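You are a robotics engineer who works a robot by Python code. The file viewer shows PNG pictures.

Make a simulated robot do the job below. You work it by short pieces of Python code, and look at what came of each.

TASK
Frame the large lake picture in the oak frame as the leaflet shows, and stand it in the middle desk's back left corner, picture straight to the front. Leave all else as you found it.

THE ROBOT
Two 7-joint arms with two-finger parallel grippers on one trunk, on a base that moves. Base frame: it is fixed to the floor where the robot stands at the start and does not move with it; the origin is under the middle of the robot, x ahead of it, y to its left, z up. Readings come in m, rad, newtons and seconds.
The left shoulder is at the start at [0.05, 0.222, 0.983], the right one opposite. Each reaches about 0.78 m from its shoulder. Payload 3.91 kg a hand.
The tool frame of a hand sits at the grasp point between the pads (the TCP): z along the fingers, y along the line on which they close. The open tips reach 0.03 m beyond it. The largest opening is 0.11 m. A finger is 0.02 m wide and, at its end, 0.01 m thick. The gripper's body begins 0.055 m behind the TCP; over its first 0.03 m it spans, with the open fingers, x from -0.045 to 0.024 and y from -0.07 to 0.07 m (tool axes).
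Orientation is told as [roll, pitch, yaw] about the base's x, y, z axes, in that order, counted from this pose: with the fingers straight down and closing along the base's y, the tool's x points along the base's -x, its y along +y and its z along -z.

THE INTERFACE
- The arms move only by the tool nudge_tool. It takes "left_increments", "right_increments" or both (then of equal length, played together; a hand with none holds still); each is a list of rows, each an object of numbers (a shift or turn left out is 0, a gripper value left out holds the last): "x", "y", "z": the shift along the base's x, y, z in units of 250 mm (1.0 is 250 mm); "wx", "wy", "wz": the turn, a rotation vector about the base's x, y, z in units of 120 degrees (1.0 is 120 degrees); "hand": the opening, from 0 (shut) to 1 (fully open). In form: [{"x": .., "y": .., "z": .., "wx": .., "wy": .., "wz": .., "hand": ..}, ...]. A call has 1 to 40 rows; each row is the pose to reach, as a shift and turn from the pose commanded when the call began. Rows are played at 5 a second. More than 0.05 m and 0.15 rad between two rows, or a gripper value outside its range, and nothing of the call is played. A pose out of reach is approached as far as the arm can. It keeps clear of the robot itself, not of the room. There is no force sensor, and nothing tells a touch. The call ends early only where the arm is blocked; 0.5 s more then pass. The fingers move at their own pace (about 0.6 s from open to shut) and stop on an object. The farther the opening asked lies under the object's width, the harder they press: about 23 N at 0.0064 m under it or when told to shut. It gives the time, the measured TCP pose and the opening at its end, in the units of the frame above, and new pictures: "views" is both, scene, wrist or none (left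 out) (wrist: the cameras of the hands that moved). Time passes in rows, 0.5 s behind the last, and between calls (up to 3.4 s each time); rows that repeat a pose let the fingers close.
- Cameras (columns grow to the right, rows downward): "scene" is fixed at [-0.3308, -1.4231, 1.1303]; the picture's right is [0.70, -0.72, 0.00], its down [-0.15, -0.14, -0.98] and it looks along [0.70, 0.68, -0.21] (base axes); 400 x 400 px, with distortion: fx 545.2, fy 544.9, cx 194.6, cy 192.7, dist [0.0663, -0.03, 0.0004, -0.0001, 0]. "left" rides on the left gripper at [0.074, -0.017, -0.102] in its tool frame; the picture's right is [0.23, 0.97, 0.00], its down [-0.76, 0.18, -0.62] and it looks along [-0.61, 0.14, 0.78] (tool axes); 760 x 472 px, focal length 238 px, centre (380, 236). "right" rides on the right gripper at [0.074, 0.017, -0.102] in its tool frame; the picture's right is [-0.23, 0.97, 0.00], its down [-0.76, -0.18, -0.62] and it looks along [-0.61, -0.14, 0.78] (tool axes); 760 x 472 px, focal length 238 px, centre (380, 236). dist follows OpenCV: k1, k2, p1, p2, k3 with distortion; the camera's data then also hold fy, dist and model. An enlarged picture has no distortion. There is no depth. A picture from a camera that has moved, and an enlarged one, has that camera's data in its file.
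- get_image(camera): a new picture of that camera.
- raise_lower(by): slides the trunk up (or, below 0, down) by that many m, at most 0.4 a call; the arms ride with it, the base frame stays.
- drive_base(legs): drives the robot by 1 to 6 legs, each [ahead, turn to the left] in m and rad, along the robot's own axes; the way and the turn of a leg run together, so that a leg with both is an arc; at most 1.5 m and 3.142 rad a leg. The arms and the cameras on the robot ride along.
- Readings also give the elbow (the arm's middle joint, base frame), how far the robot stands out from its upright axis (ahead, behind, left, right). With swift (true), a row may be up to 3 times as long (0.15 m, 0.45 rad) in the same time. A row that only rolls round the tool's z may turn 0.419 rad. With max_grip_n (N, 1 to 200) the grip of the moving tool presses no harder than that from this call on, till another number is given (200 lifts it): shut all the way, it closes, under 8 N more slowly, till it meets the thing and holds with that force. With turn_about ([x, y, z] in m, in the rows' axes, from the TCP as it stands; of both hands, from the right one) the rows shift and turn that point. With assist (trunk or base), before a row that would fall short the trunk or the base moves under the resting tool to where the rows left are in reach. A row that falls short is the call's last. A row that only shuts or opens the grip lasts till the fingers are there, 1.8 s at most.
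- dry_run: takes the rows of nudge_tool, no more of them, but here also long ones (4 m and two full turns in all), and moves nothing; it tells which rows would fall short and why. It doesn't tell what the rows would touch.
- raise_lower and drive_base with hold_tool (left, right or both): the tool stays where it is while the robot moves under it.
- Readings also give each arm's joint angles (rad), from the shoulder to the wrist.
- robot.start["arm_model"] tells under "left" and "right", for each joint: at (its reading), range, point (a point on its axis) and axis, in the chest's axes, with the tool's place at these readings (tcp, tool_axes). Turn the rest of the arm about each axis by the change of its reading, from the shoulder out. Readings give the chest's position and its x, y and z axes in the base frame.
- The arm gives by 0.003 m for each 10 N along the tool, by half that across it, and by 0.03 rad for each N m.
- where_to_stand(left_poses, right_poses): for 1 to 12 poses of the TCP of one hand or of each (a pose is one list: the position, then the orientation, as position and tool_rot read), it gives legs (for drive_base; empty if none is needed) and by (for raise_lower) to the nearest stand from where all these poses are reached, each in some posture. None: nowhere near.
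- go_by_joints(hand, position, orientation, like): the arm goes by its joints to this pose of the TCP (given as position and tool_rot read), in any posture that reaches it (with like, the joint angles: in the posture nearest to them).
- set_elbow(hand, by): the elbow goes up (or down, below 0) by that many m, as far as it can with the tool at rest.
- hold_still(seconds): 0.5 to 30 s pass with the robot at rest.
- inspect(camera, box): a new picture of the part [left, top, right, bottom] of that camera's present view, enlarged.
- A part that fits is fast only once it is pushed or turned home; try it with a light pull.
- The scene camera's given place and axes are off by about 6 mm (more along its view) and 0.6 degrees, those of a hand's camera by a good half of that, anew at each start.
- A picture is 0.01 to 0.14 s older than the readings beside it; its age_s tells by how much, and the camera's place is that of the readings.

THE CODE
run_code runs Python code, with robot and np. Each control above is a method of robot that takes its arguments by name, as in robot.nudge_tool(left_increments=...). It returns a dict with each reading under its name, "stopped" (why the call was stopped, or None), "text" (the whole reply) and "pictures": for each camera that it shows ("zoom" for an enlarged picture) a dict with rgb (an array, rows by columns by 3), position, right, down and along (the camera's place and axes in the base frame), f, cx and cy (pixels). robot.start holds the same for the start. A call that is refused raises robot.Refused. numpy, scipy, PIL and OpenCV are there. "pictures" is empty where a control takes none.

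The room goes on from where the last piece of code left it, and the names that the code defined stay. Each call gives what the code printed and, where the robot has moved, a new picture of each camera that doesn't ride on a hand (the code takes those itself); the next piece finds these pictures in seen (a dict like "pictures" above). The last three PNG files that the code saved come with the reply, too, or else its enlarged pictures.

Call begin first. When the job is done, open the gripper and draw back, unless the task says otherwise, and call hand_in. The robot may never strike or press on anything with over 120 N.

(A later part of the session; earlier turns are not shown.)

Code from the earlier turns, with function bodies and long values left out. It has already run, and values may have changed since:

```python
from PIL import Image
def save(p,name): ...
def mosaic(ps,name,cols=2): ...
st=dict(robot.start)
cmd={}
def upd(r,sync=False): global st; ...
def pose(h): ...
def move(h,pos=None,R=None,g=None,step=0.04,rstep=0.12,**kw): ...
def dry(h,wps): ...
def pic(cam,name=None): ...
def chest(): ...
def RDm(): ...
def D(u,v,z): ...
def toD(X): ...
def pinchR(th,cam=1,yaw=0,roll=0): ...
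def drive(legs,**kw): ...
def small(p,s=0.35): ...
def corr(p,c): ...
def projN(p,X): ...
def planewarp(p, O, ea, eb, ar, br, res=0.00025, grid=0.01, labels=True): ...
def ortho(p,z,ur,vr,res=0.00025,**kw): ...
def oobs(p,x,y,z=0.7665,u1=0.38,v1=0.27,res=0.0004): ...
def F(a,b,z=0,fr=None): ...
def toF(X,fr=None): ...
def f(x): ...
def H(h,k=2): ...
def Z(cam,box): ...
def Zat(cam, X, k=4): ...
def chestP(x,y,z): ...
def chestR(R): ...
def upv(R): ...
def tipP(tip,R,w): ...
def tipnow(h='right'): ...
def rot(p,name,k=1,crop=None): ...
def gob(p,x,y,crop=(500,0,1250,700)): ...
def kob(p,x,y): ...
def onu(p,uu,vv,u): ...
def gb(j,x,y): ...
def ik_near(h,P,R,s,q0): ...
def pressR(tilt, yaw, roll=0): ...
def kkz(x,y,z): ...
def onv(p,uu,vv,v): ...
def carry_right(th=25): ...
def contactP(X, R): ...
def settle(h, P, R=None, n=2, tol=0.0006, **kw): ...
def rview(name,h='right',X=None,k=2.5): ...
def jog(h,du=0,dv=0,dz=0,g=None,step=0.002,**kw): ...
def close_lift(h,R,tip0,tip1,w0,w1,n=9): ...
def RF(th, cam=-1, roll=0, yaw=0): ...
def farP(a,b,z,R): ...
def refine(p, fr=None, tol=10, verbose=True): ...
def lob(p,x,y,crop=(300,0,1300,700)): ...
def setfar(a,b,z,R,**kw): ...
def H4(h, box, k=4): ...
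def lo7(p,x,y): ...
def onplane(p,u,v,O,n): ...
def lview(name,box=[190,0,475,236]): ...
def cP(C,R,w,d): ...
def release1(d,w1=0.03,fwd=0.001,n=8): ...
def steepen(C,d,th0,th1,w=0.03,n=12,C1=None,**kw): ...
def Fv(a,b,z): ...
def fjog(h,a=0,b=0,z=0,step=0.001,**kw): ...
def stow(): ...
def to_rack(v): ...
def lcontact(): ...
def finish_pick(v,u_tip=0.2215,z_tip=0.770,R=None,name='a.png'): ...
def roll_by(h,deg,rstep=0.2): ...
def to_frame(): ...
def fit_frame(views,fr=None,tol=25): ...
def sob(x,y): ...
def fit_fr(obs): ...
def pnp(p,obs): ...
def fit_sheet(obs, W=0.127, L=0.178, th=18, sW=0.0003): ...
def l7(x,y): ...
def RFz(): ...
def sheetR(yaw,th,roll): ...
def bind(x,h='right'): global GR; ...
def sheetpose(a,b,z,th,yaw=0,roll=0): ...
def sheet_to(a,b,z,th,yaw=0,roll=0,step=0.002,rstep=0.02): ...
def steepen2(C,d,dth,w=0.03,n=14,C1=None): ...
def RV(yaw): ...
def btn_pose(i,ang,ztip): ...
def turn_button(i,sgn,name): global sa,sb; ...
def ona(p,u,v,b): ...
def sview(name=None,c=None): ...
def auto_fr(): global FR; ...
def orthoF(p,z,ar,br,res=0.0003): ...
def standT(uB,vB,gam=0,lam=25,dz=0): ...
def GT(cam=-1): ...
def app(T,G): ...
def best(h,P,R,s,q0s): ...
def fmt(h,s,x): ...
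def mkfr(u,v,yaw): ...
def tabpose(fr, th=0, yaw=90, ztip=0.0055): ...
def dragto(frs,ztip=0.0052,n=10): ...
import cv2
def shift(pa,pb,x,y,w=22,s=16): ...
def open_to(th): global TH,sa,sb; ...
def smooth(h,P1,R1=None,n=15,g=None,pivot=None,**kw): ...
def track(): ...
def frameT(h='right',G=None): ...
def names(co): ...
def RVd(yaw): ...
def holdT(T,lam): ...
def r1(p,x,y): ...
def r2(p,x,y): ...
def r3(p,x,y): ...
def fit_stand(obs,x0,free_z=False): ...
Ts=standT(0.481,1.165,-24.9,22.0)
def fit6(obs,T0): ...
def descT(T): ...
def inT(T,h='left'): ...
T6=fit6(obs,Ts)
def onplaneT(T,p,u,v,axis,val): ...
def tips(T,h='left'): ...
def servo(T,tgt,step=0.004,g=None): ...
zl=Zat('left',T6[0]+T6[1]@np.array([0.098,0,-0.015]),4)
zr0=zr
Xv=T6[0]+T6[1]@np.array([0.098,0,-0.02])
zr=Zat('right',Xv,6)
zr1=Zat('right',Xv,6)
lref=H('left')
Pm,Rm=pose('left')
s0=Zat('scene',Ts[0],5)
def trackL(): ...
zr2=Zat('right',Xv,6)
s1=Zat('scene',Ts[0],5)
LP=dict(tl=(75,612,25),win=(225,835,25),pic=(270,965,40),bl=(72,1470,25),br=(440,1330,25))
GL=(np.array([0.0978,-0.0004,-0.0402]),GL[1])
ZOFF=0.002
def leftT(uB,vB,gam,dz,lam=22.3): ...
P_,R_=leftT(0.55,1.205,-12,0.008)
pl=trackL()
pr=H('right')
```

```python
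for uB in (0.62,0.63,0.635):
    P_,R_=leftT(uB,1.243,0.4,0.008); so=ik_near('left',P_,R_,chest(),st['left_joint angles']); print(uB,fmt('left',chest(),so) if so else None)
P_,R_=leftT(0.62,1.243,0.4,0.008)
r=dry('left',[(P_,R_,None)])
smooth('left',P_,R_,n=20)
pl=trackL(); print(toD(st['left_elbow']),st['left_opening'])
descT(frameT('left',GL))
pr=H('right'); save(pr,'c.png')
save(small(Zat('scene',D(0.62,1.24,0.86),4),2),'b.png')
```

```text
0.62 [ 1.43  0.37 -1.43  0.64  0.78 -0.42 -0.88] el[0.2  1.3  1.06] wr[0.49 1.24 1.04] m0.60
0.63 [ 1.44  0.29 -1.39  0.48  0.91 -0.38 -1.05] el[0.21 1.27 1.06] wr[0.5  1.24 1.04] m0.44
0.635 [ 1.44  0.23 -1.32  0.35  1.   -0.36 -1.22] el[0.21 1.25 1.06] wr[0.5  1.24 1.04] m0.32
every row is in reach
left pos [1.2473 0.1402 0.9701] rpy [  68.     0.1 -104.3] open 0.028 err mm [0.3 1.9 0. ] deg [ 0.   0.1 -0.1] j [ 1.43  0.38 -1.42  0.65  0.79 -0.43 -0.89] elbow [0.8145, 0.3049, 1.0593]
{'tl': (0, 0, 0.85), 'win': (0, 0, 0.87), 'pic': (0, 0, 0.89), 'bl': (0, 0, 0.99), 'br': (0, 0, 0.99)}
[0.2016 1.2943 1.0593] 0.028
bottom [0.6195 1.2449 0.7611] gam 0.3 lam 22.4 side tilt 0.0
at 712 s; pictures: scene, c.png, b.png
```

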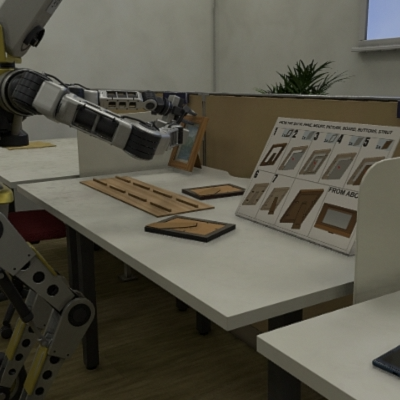

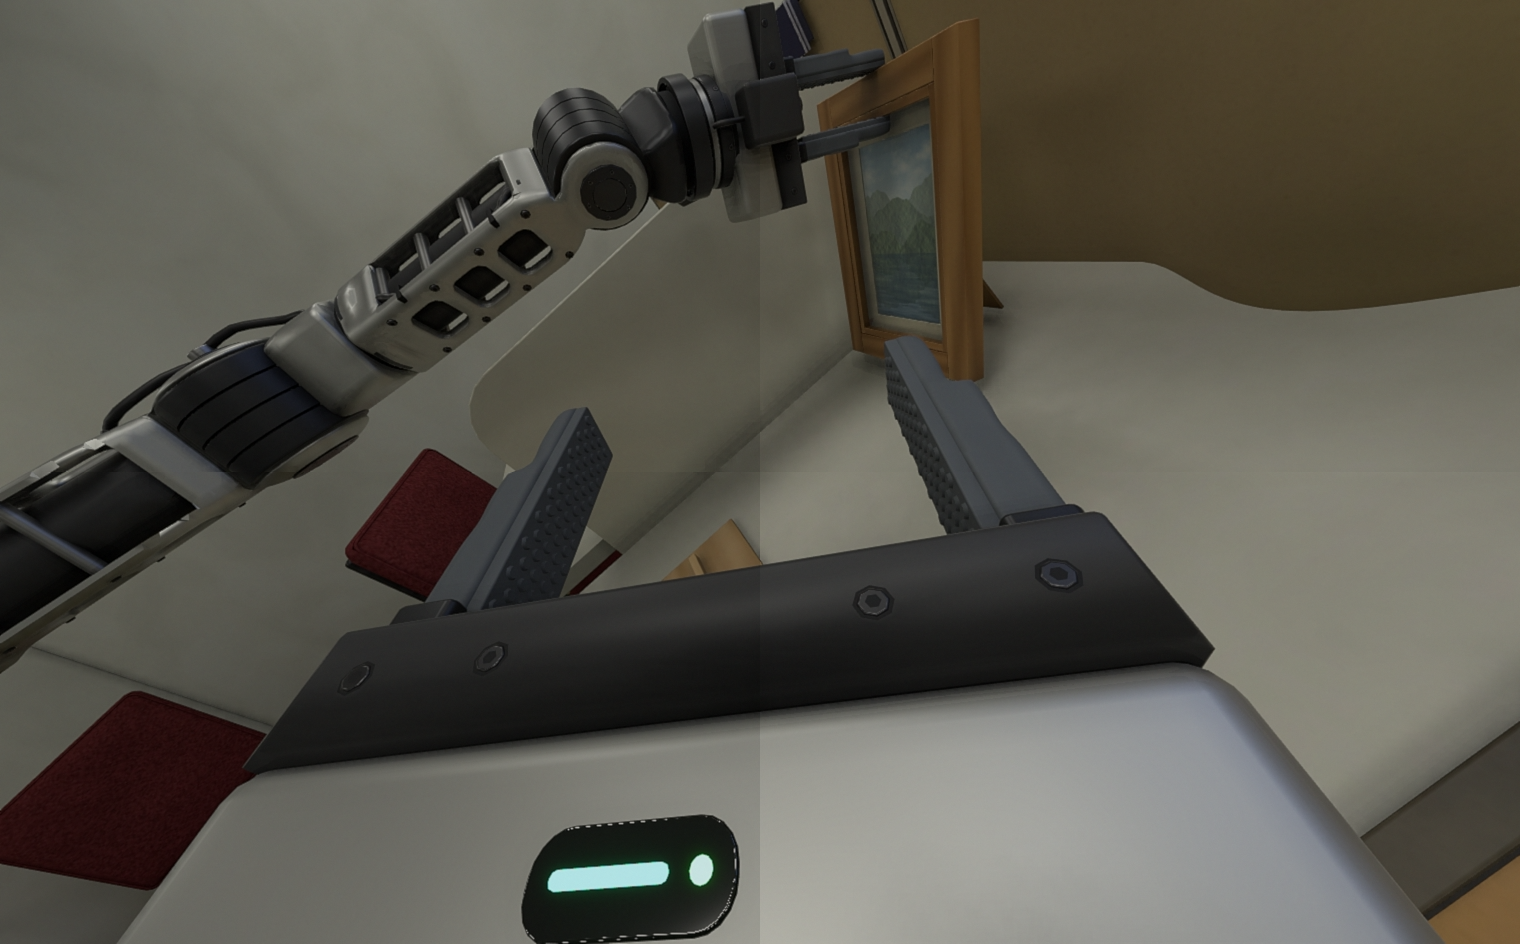

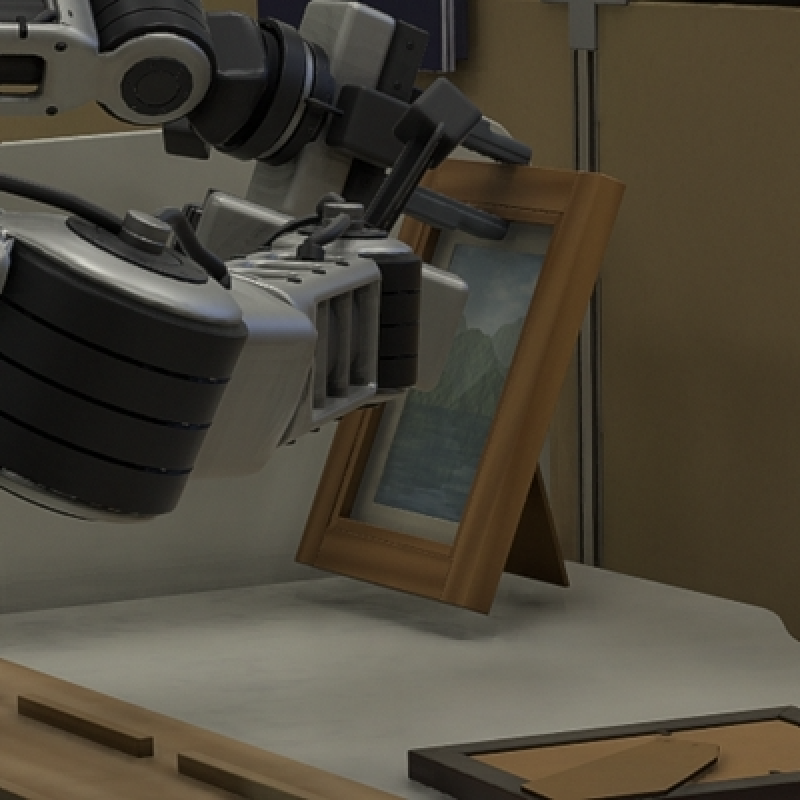

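```python
P_,R_=leftT(0.63,1.243,0.5,0.006)
smooth('left',P_,R_,n=8)
Xs=D(0.65,1.2,0.78)
sprev=Zat('scene',Xs,6)
for k in range(8):
    z_=pose('left')[0][2]
    if z_<0.9622: break
    jog('left',dz=-min(0.002,z_-0.9613),step=0.001)
pl=trackL()
s1=Zat('scene',Xs,6)
mosaic([small(sprev,2),small(s1,2)],'b.png'); descT(frameT('left',GL))
```

```text
left pos [1.257  0.1357 0.9686] rpy [  68.     0.1 -104.5] open 0.028 err mm [ 0.3 -0.1  0.5] deg [ 0.   0.1 -0.3] j [ 1.44  0.3  -1.42  0.48  0.93 -0.38 -1.05] elbow [0.8182, 0.2822, 1.0596]
left pos [1.257  0.1369 0.9667] rpy [  68.     0.1 -104.5] open 0.028 err mm [0.3 1.1 0.6] deg [ 0.   0.1 -0.3] j [ 1.44  0.3  -1.42  0.49  0.92 -0.38 -1.04] elbow [0.8134, 0.2842, 1.0578]
left pos [1.2578 0.1359 0.9642] rpy [  68.     0.1 -104.3] open 0.028 err mm [1.1 0.1 0.1] deg [-0.   0.1 -0.2] j [ 1.44  0.29 -1.41  0.47  0.93 -0.36 -1.05] elbow [0.8171, 0.2803, 1.0575]
left pos [1.2561 0.1374 0.9621] rpy [  68.     0.1 -104.5] open 0.028 err mm [-0.6  1.6  0. ] deg [ 0.1  0.1 -0.3] j [ 1.43  0.29 -1.42  0.48  0.92 -0.36 -1.04] elbow [0.8179, 0.2807, 1.0566]
{'tl': (0, 0, 0.84), 'win': (0, 0, 0.86), 'pic': (0, 0, 0.9), 'bl': (0, 0, 0.99), 'br': (0, 0, 0.98)}
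bottom [0.6287 1.2448 0.7531] gam 0.2 lam 22.4 side tilt -0.0
at 716 s; pictures: scene, b.png
```

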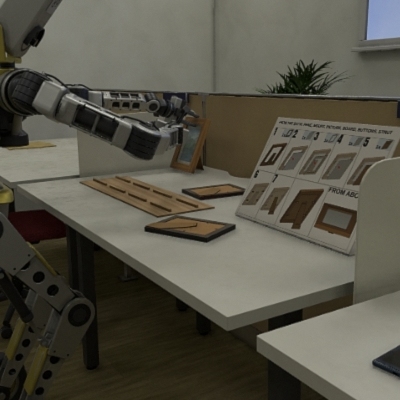

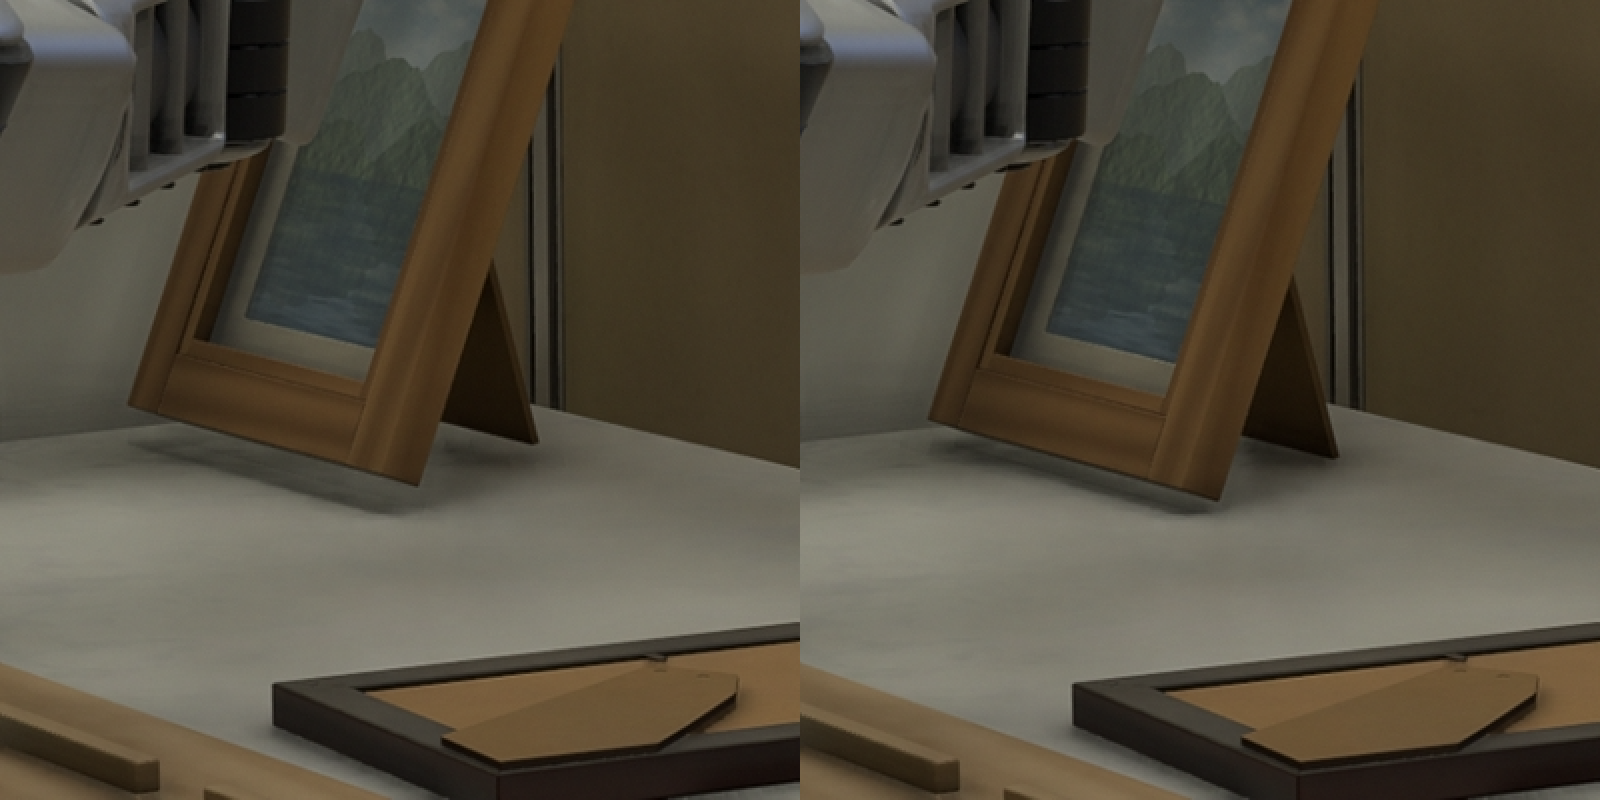

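```python
sref=s1
def subshift(pa,pb,x,y,w=14,s=10):
    A=cv2.cvtColor(np.asarray(pa['rgb']).astype(np.uint8),cv2.COLOR_RGB2GRAY); B=cv2.cvtColor(np.asarray(pb['rgb']).astype(np.uint8),cv2.COLOR_RGB2GRAY)
    m=cv2.matchTemplate(B[y-w-s:y+w+s,x-w-s:x+w+s],A[y-w:y+w,x-w:x+w],cv2.TM_CCOEFF_NORMED); j,i=np.unravel_index(m.argmax(),m.shape)
    j=min(max(j,1),m.shape[0]-2); i=min(max(i,1),m.shape[1]-2)
    q_=lambda a,b,c:(a-c)/(2*(a-2*b+c))
    return (round(float(i-s+q_(*m[j,i-1:i+2])),1),round(float(j-s+q_(*m[j-1:j+2,i])),1))
for k in range(3):
    jog('left',dz=-0.001,step=0.001,quiet=True)
    s1=Zat('scene',Xs,6)
    print(pose('left')[0].round(4),np.degrees(st['left_tool_rot']).round(2),'win',subshift(sref,s1,130,168,w=24),'strut',subshift(sref,s1,258,200),st['left_opening'])
pl=trackL()
mosaic([small(sref,2),small(s1,2)],'b.png')
```

```text
[1.258  0.1359 0.9605] [  67.95    0.06 -104.45] win (1.5, 1.8) strut (0.6, 0.1) 0.028
[1.258  0.136  0.9604] [  67.95    0.06 -104.34] win (1.8, 2.2) strut (0.7, 0.1) 0.028
[1.2581 0.1363 0.9593] [  67.95    0.11 -104.45] win (0.9, 3.2) strut (0.9, -0.1) 0.028
{'tl': (0, 0, 0.85), 'win': (0, 1, 0.86), 'pic': (0, 0, 0.9), 'bl': (0, 0, 0.99), 'br': (0, 0, 0.98)}
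at 717 s; pictures: scene, b.png
```

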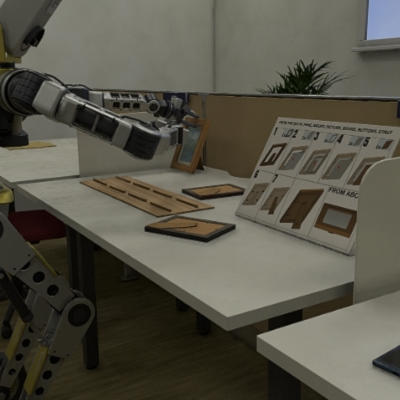

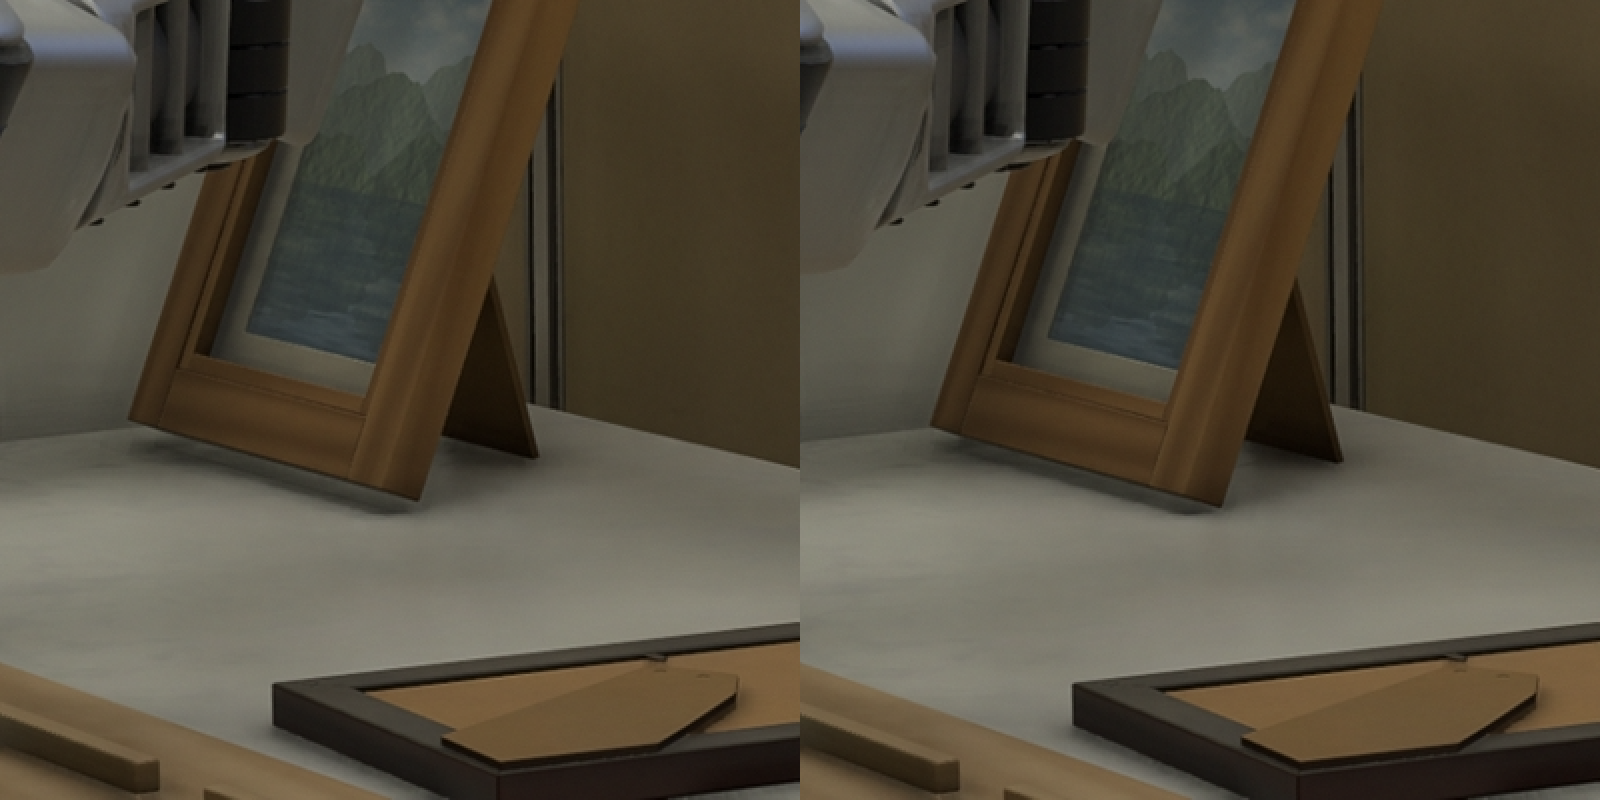

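```python
for k in range(2):
    jog('left',dz=-0.001,step=0.001,quiet=True)
    s1=Zat('scene',Xs,6)
    print(pose('left')[0].round(4),np.degrees(st['left_tool_rot']).round(2),'win',subshift(sref,s1,130,168,w=24),'corner',subshift(sref,s1,195,238,w=14),'foot',subshift(sref,s1,262,220,w=12),st['left_opening'])
pl=trackL()
mosaic([small(sref,2),small(s1,2)],'b.png')
```

```text
[1.2583 0.1363 0.9589] [  67.95    0.06 -104.45] win (1.7, 3.6) corner (2.4, 3.6) foot (2.7, 2.2) 0.028
[1.2583 0.1365 0.9588] [  67.95    0.06 -104.45] win (1.2, 4.1) corner (2.1, 3.9) foot (2.8, 2.1) 0.028
{'tl': (0, 0, 0.84), 'win': (0, 1, 0.87), 'pic': (0, 0, 0.9), 'bl': (0, 0, 0.99), 'br': (1, 0, 0.68)}
at 718 s; pictures: scene, b.png
```

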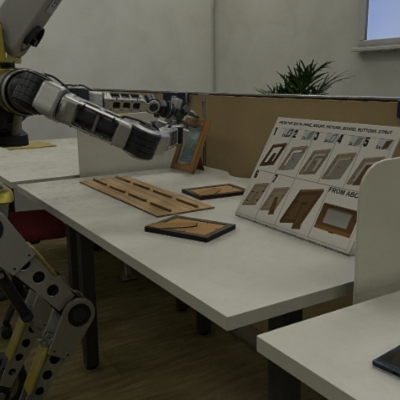

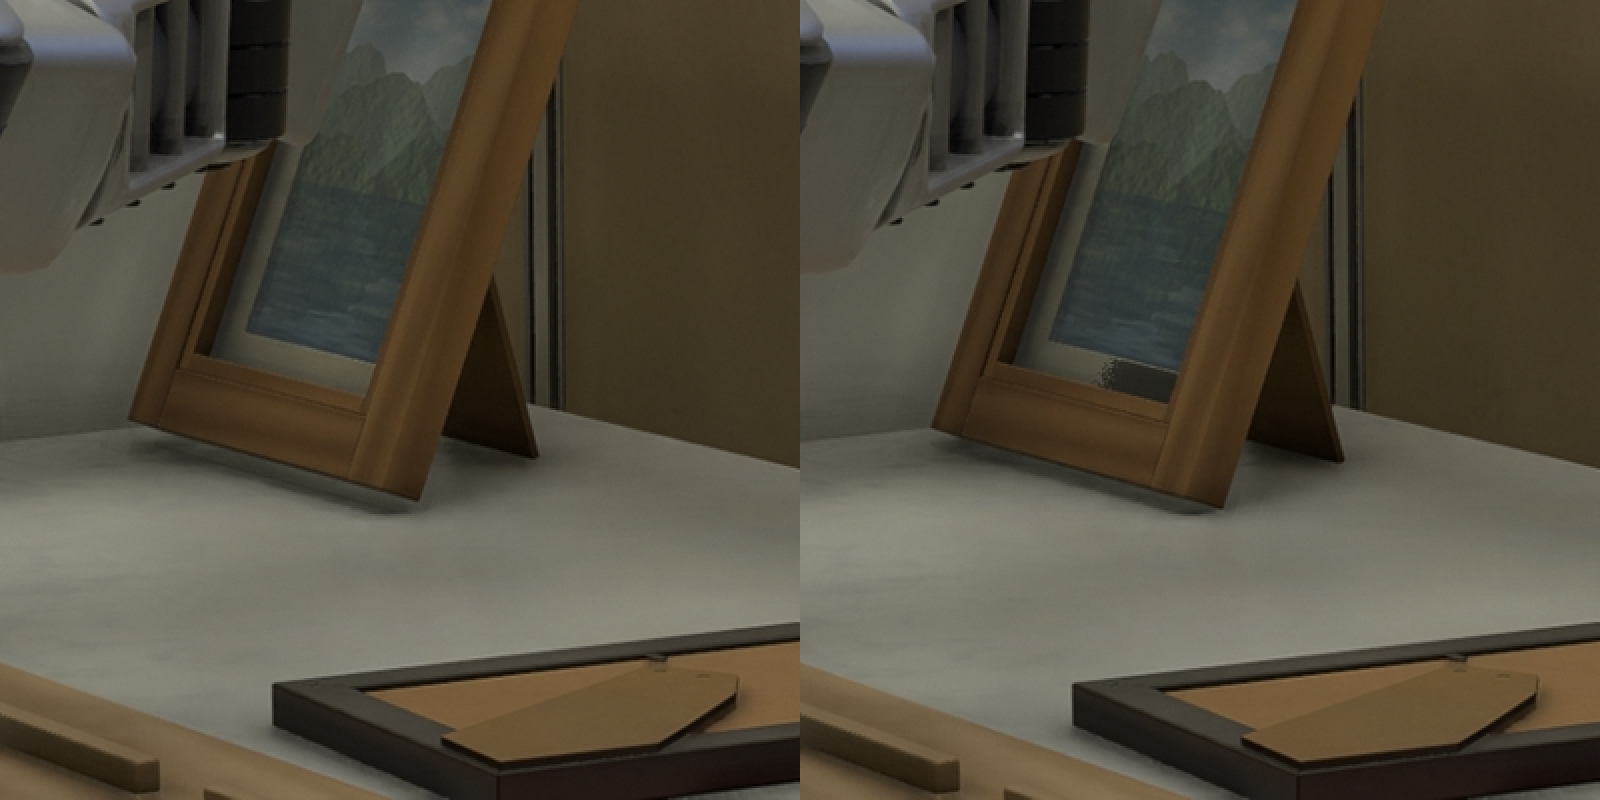

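```python
move('left',g=0.042)
s2=Zat('scene',Xs,6)
print('win',subshift(sref,s2,130,168,w=24),'corner',subshift(sref,s2,195,238,w=14),'foot',subshift(sref,s2,262,220,w=12))
pl=trackL(); rot(pl,'a.png',1)
mosaic([small(s1,2),small(s2,2)],'b.png')
zr=Zat('right',pose('left')[0]+0.02*pose('left')[1][:,2],5); save(zr,'c.png')
```

```text
left pos [1.2569 0.1352 0.9567] rpy [  68.     0.1 -104.5] open 0.042 err mm [ 0.2 -0.6 -0.4] deg [ 0.   0.1 -0.3] j [ 1.42  0.27 -1.41  0.44  0.95 -0.35 -1.08] elbow [0.817, 0.2793, 1.0536]
win (2.1, 4.1) corner (2.3, 3.9) foot (2.9, 2.1)
{'tl': (10, 1, 0.81), 'win': (8, 1, 0.87), 'pic': (8, 1, 0.88), 'bl': (9, 1, 0.98), 'br': (6, 1, 0.98)}
at 718 s; pictures: scene, a.png, b.png, c.png
```

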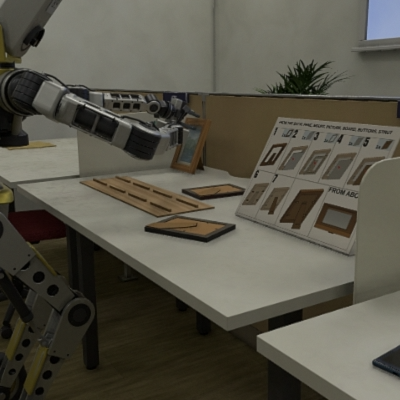

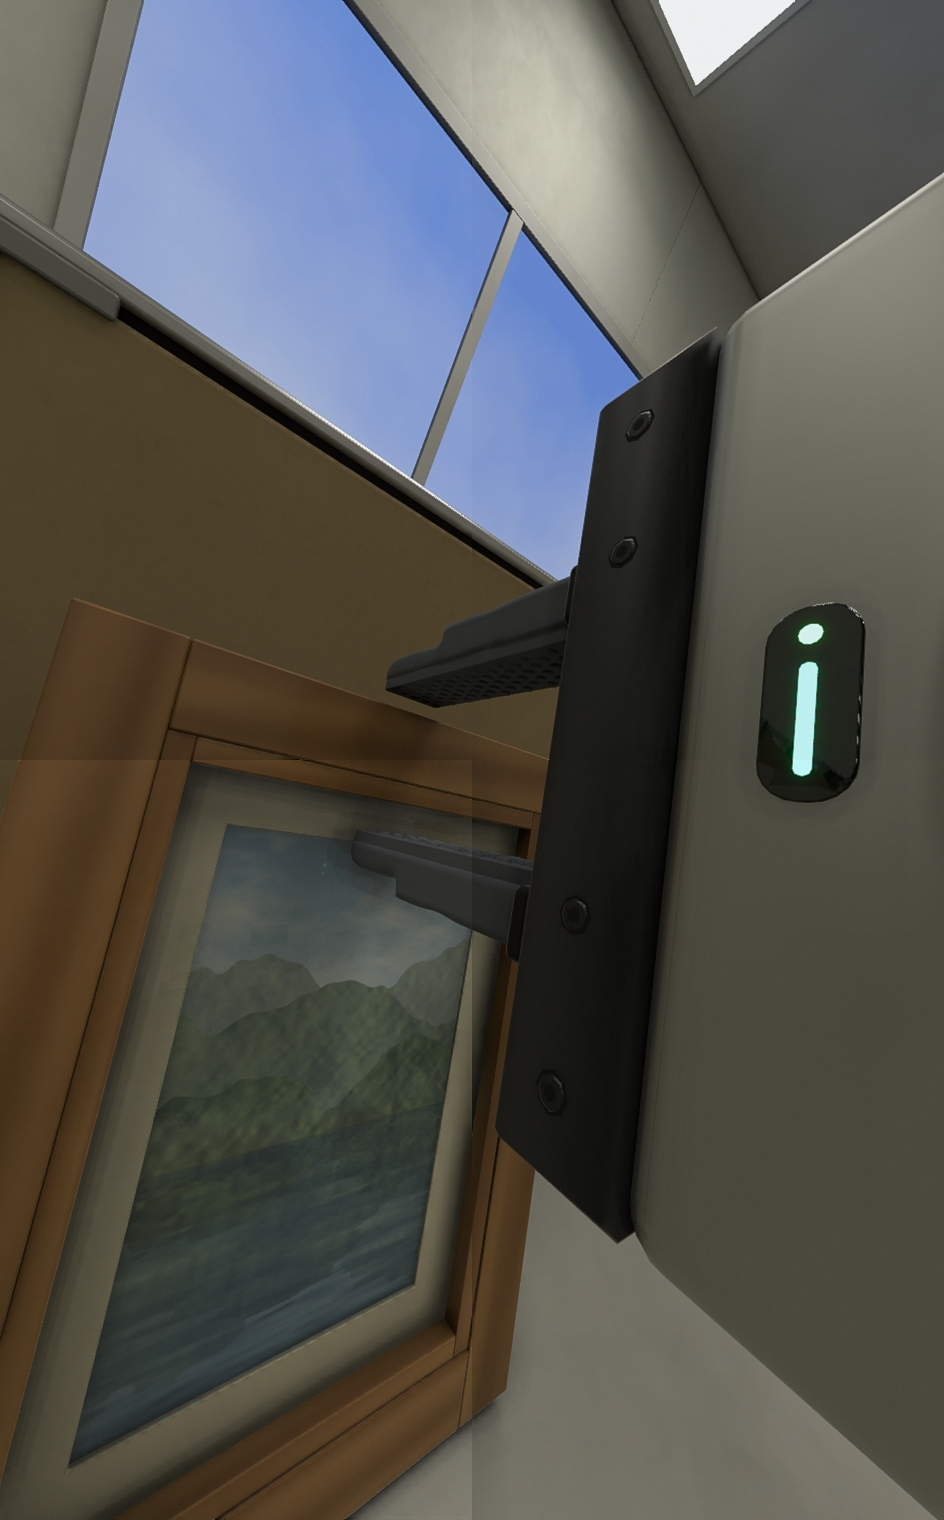

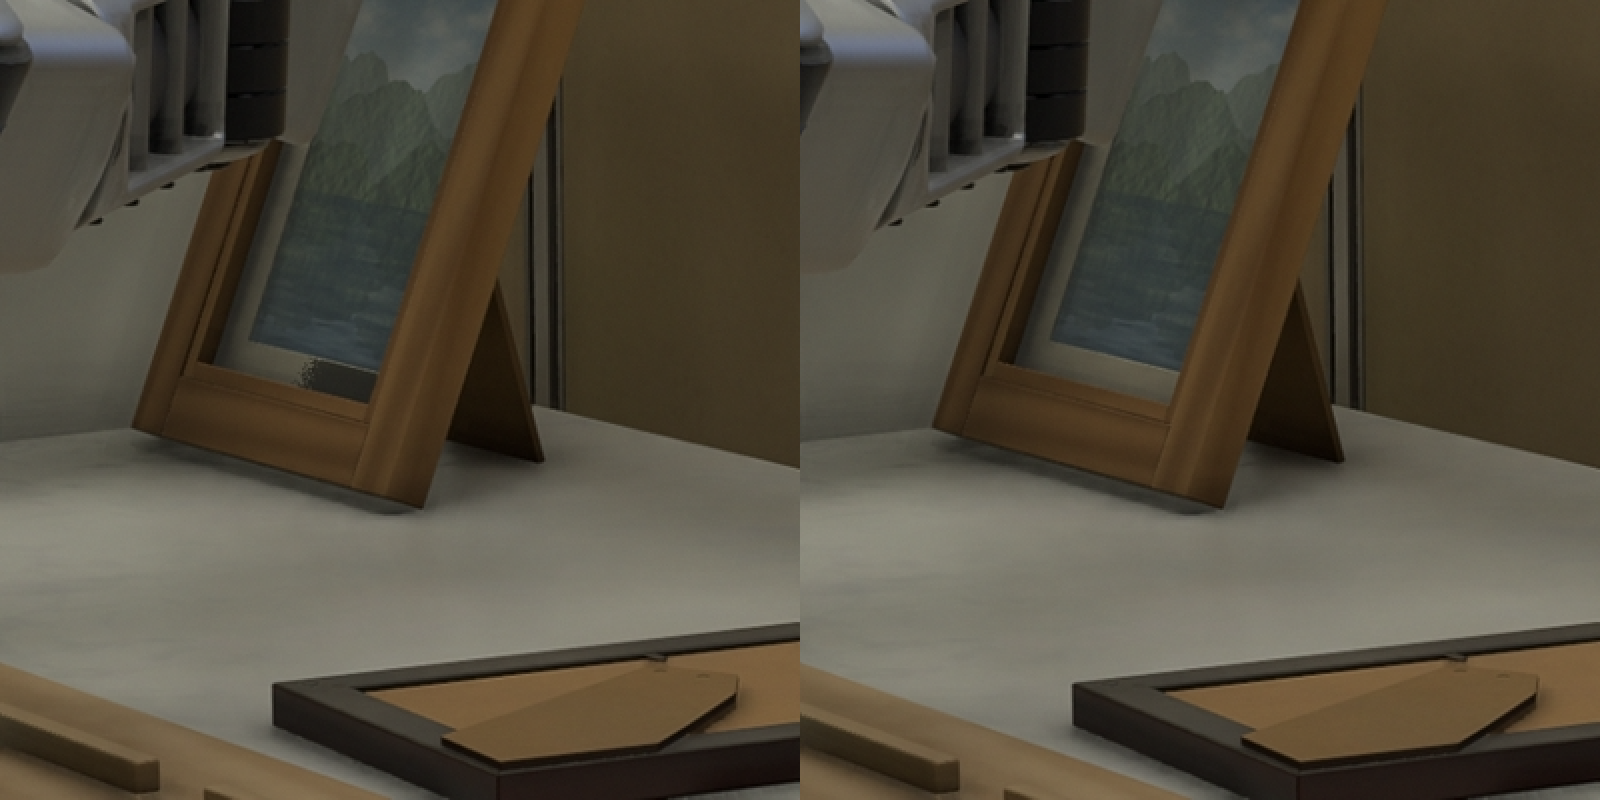

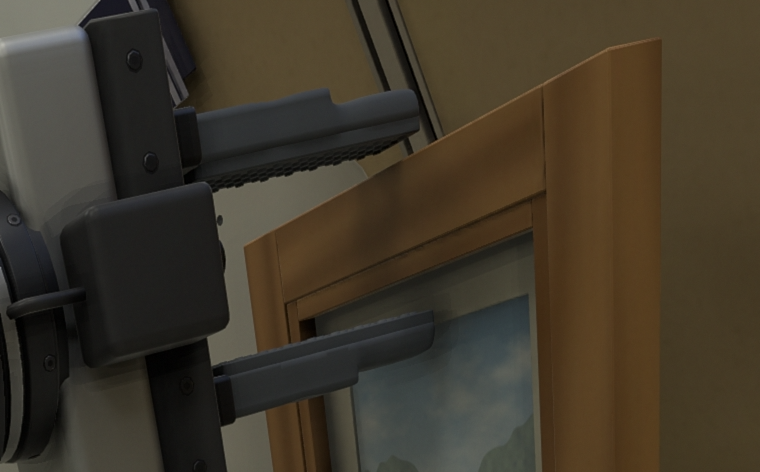

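```python
P_,R_=cmd['left']
smooth('left',P_-0.03*R_[:,2]+[0,0,0.001],n=8)
smooth('left',P_-0.20*R_[:,2]+RDm()@np.array([0,-0.03,-0.01]),n=14,g=0.09)
print(toD(st['left_elbow']))
s3=Zat('scene',Xs,6)
print('win',subshift(s2,s3,130,168,w=24),'corner',subshift(s2,s3,195,238,w=14),'foot',subshift(s2,s3,262,220,w=12))
pl=H('left'); rot(pl,'a.png',1)
pr=H('right'); save(pr,'c.png')
```

```text
left pos [1.23   0.1438 0.9688] rpy [  68.    -0.1 -104.3] open 0.042 err mm [ 0.3  1.2 -0.5] deg [-0.1  0.1 -0.2] j [ 1.41  0.47 -1.4   0.84  0.65 -0.5  -0.75] elbow [0.8105, 0.3356, 1.0522]
left pos [1.0698 0.1534 1.0232] rpy [  68.    -0.1 -104.3] open 0.0903 err mm [0.6 1.4 1.3] deg [-0.1  0.  -0.2] j [ 1.4   0.89 -1.35  1.83  0.45 -1.03 -0.39] elbow [0.7694, 0.4579, 1.0643]
[0.1189 1.4307 1.0643]
win (0.0, -0.0) corner (0.0, -0.0) foot (0.0, -0.1)
at 723 s; pictures: scene, a.png, c.png
```

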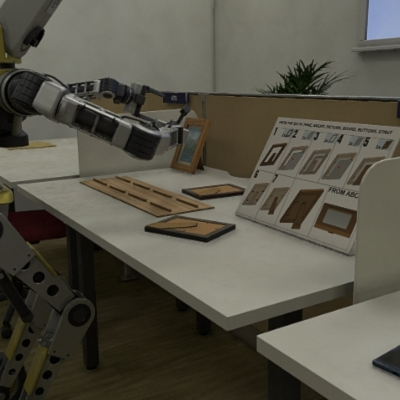

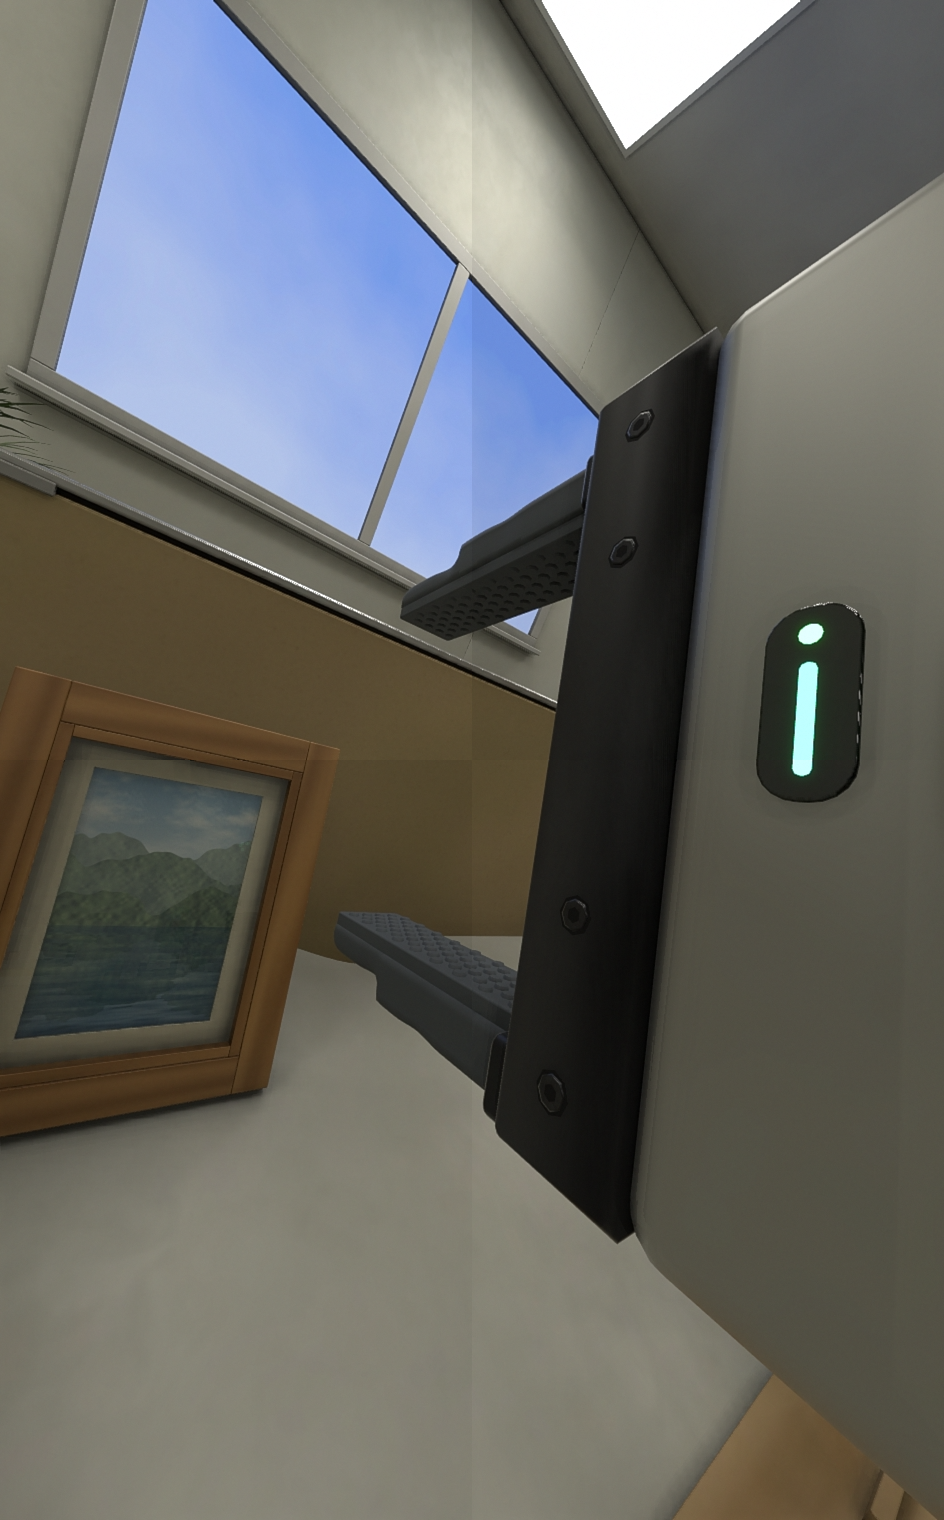

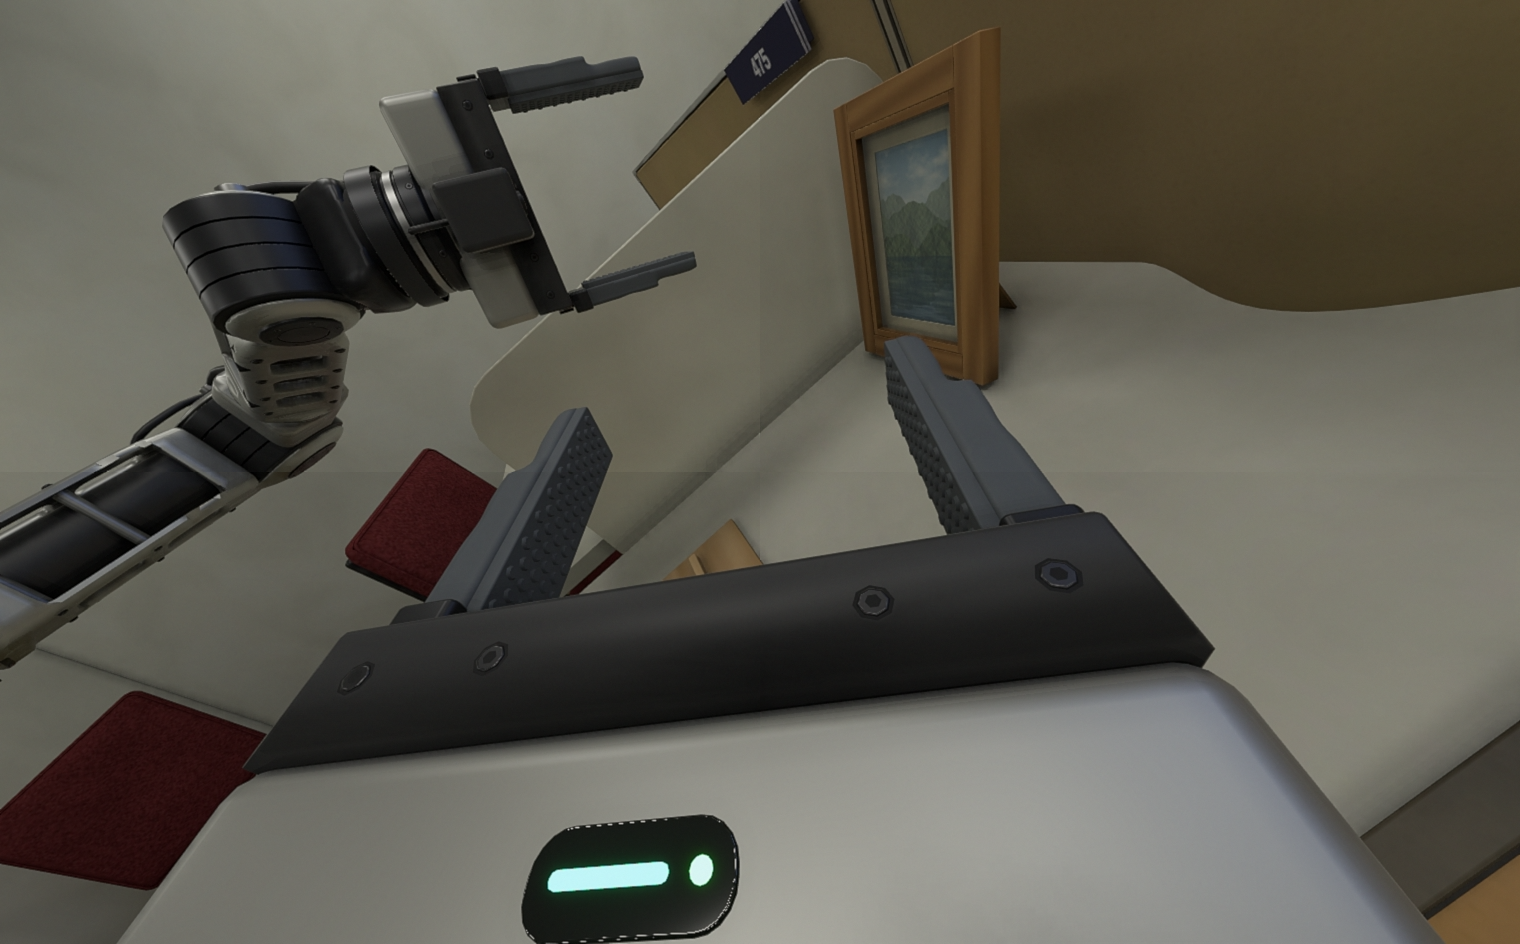

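```python
move('right',D(0.33,0.85,1.05),step=0.03)
move('left',D(0.34,1.22,1.04),pinchR(30,1,18),g=0.10,step=0.02,rstep=0.08)
print(toD(st['left_elbow']))
pl=H('left'); rot(pl,'a.png',1)
o=ortho(pl,0.751,(0.35,0.85),(0.95,1.45),res=0.0006); save(o,'b.png')
```

```text
right pos [ 0.8251 -0.156   1.0494] rpy [-89.6  69.3 140.4] open 0.0894 err mm [-0.1  1.5 -0.6] deg [-0.3 -0.1 -0.1] j [ 1.08  1.22 -1.14  2.05 -0.27  0.34 -1.09] elbow [0.4444, -0.4328, 1.0441]
left pos [0.929  0.1987 1.0395] rpy [ 60.1  -0.1 -87. ] open 0.1006 err mm [-0.4  1.  -0.5] deg [-0.1 -0.1 -0.2] j [ 1.46  0.98 -1.28  2.34  0.6  -1.74 -0.12] elbow [0.7555, 0.4738, 1.081]
[0.1014 1.4426 1.081 ]
at 727 s; pictures: scene, a.png, b.png
```

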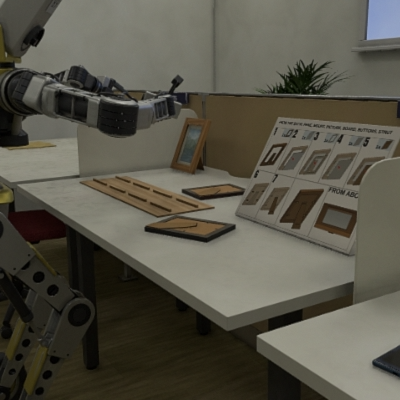

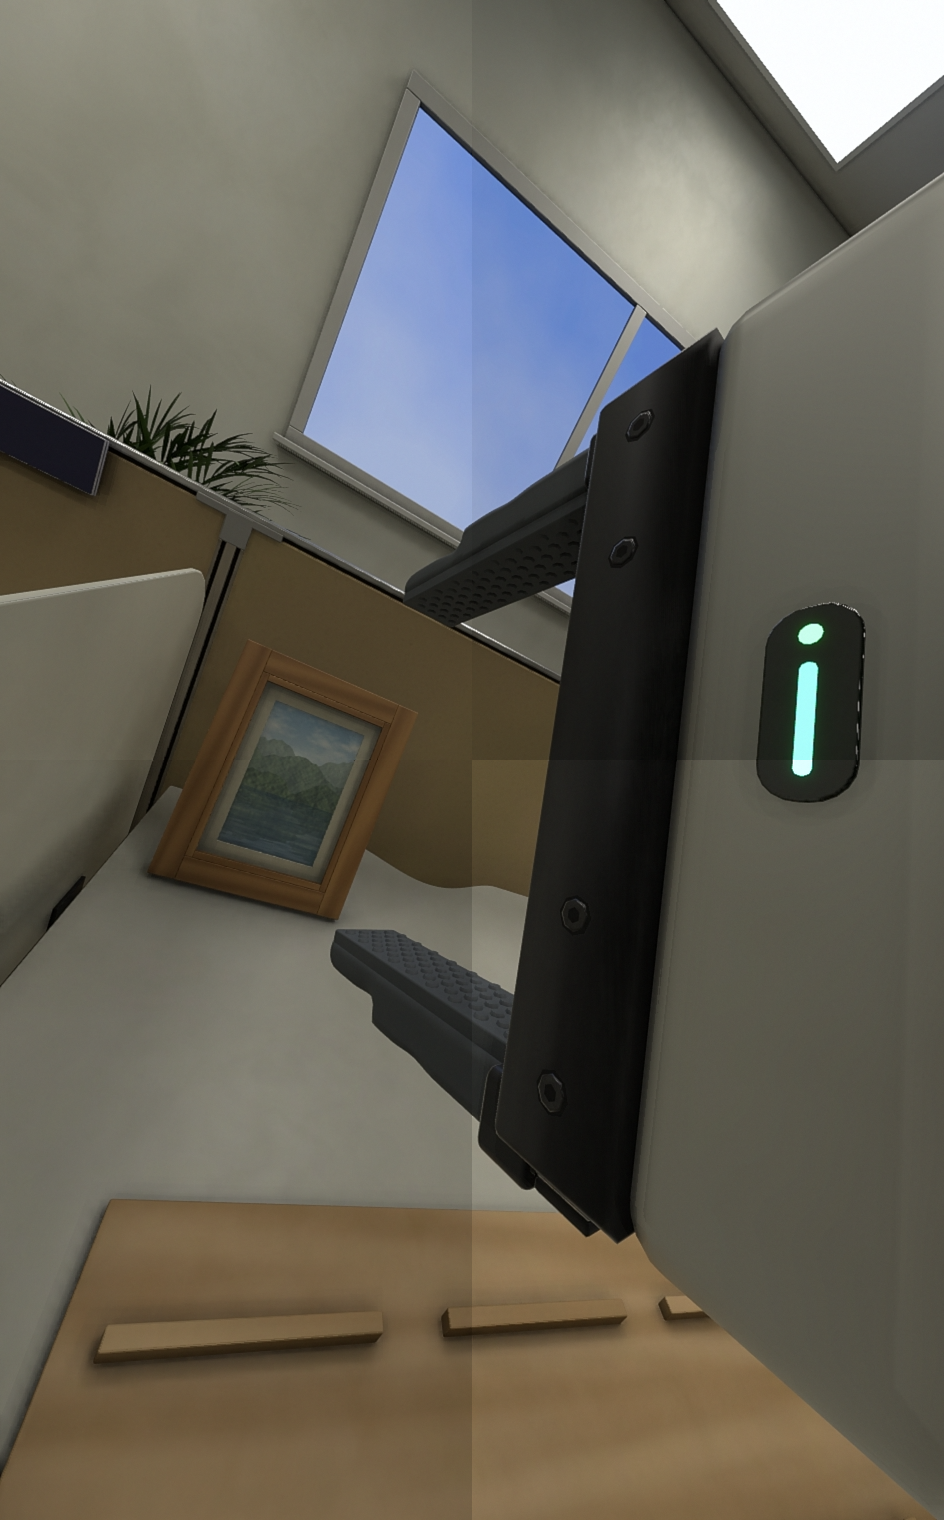

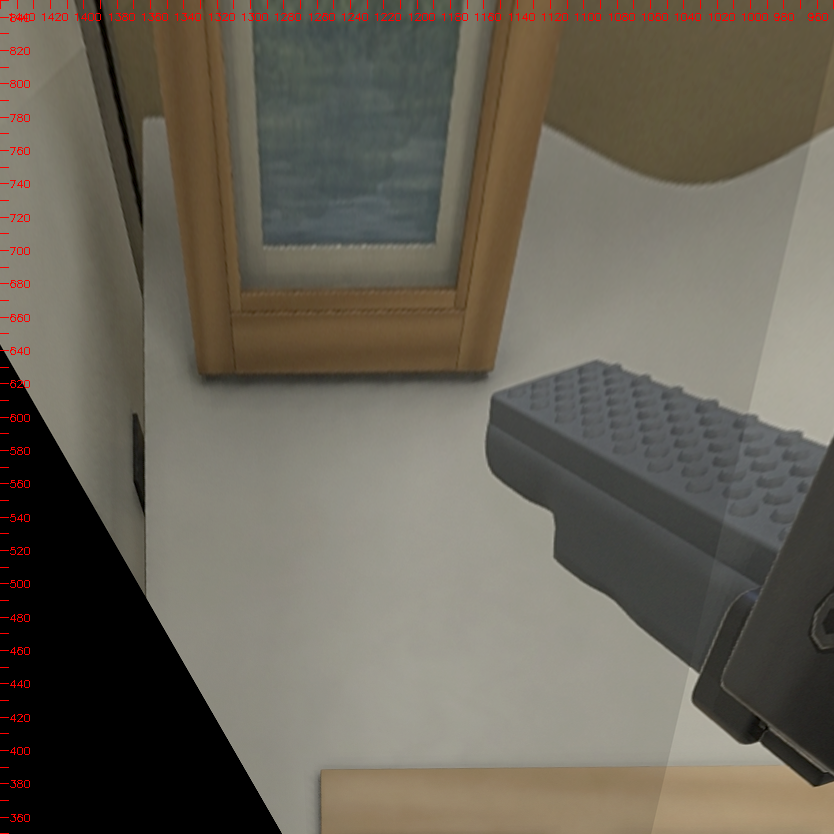

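```python
move('left',g=0.11,quiet=True); move('right',g=0.11,quiet=True)
drive([[-0.40,0]])
upd(robot.hold_still(seconds=10))
s4=Zat('scene',Xs,6)
print('win',subshift(s2,s4,150,180,w=14),'corner',subshift(s2,s4,195,238,w=14),'foot',subshift(s2,s4,262,220,w=12))
a0=robot.start['pictures']['scene']; a1=pic('scene')
mosaic([small(a0,2),small(a1,2)],'a.png')
save(small(Zat('scene',D(0.65,1.24,0.86),5),2),'b.png')
pl=H('left'); rot(pl,'c.png',1)
```

```text
base u,v,hd -0.522 0.981 0.6 odo [0.0324, 0.1831, -0.248] chest [0.0344, 0.1865, 1.0934] t 730.9
win (-0.0, -0.0) corner (-0.1, 0.0) foot (0.0, -0.1)
at 741 s; pictures: scene, a.png, b.png, c.png
```

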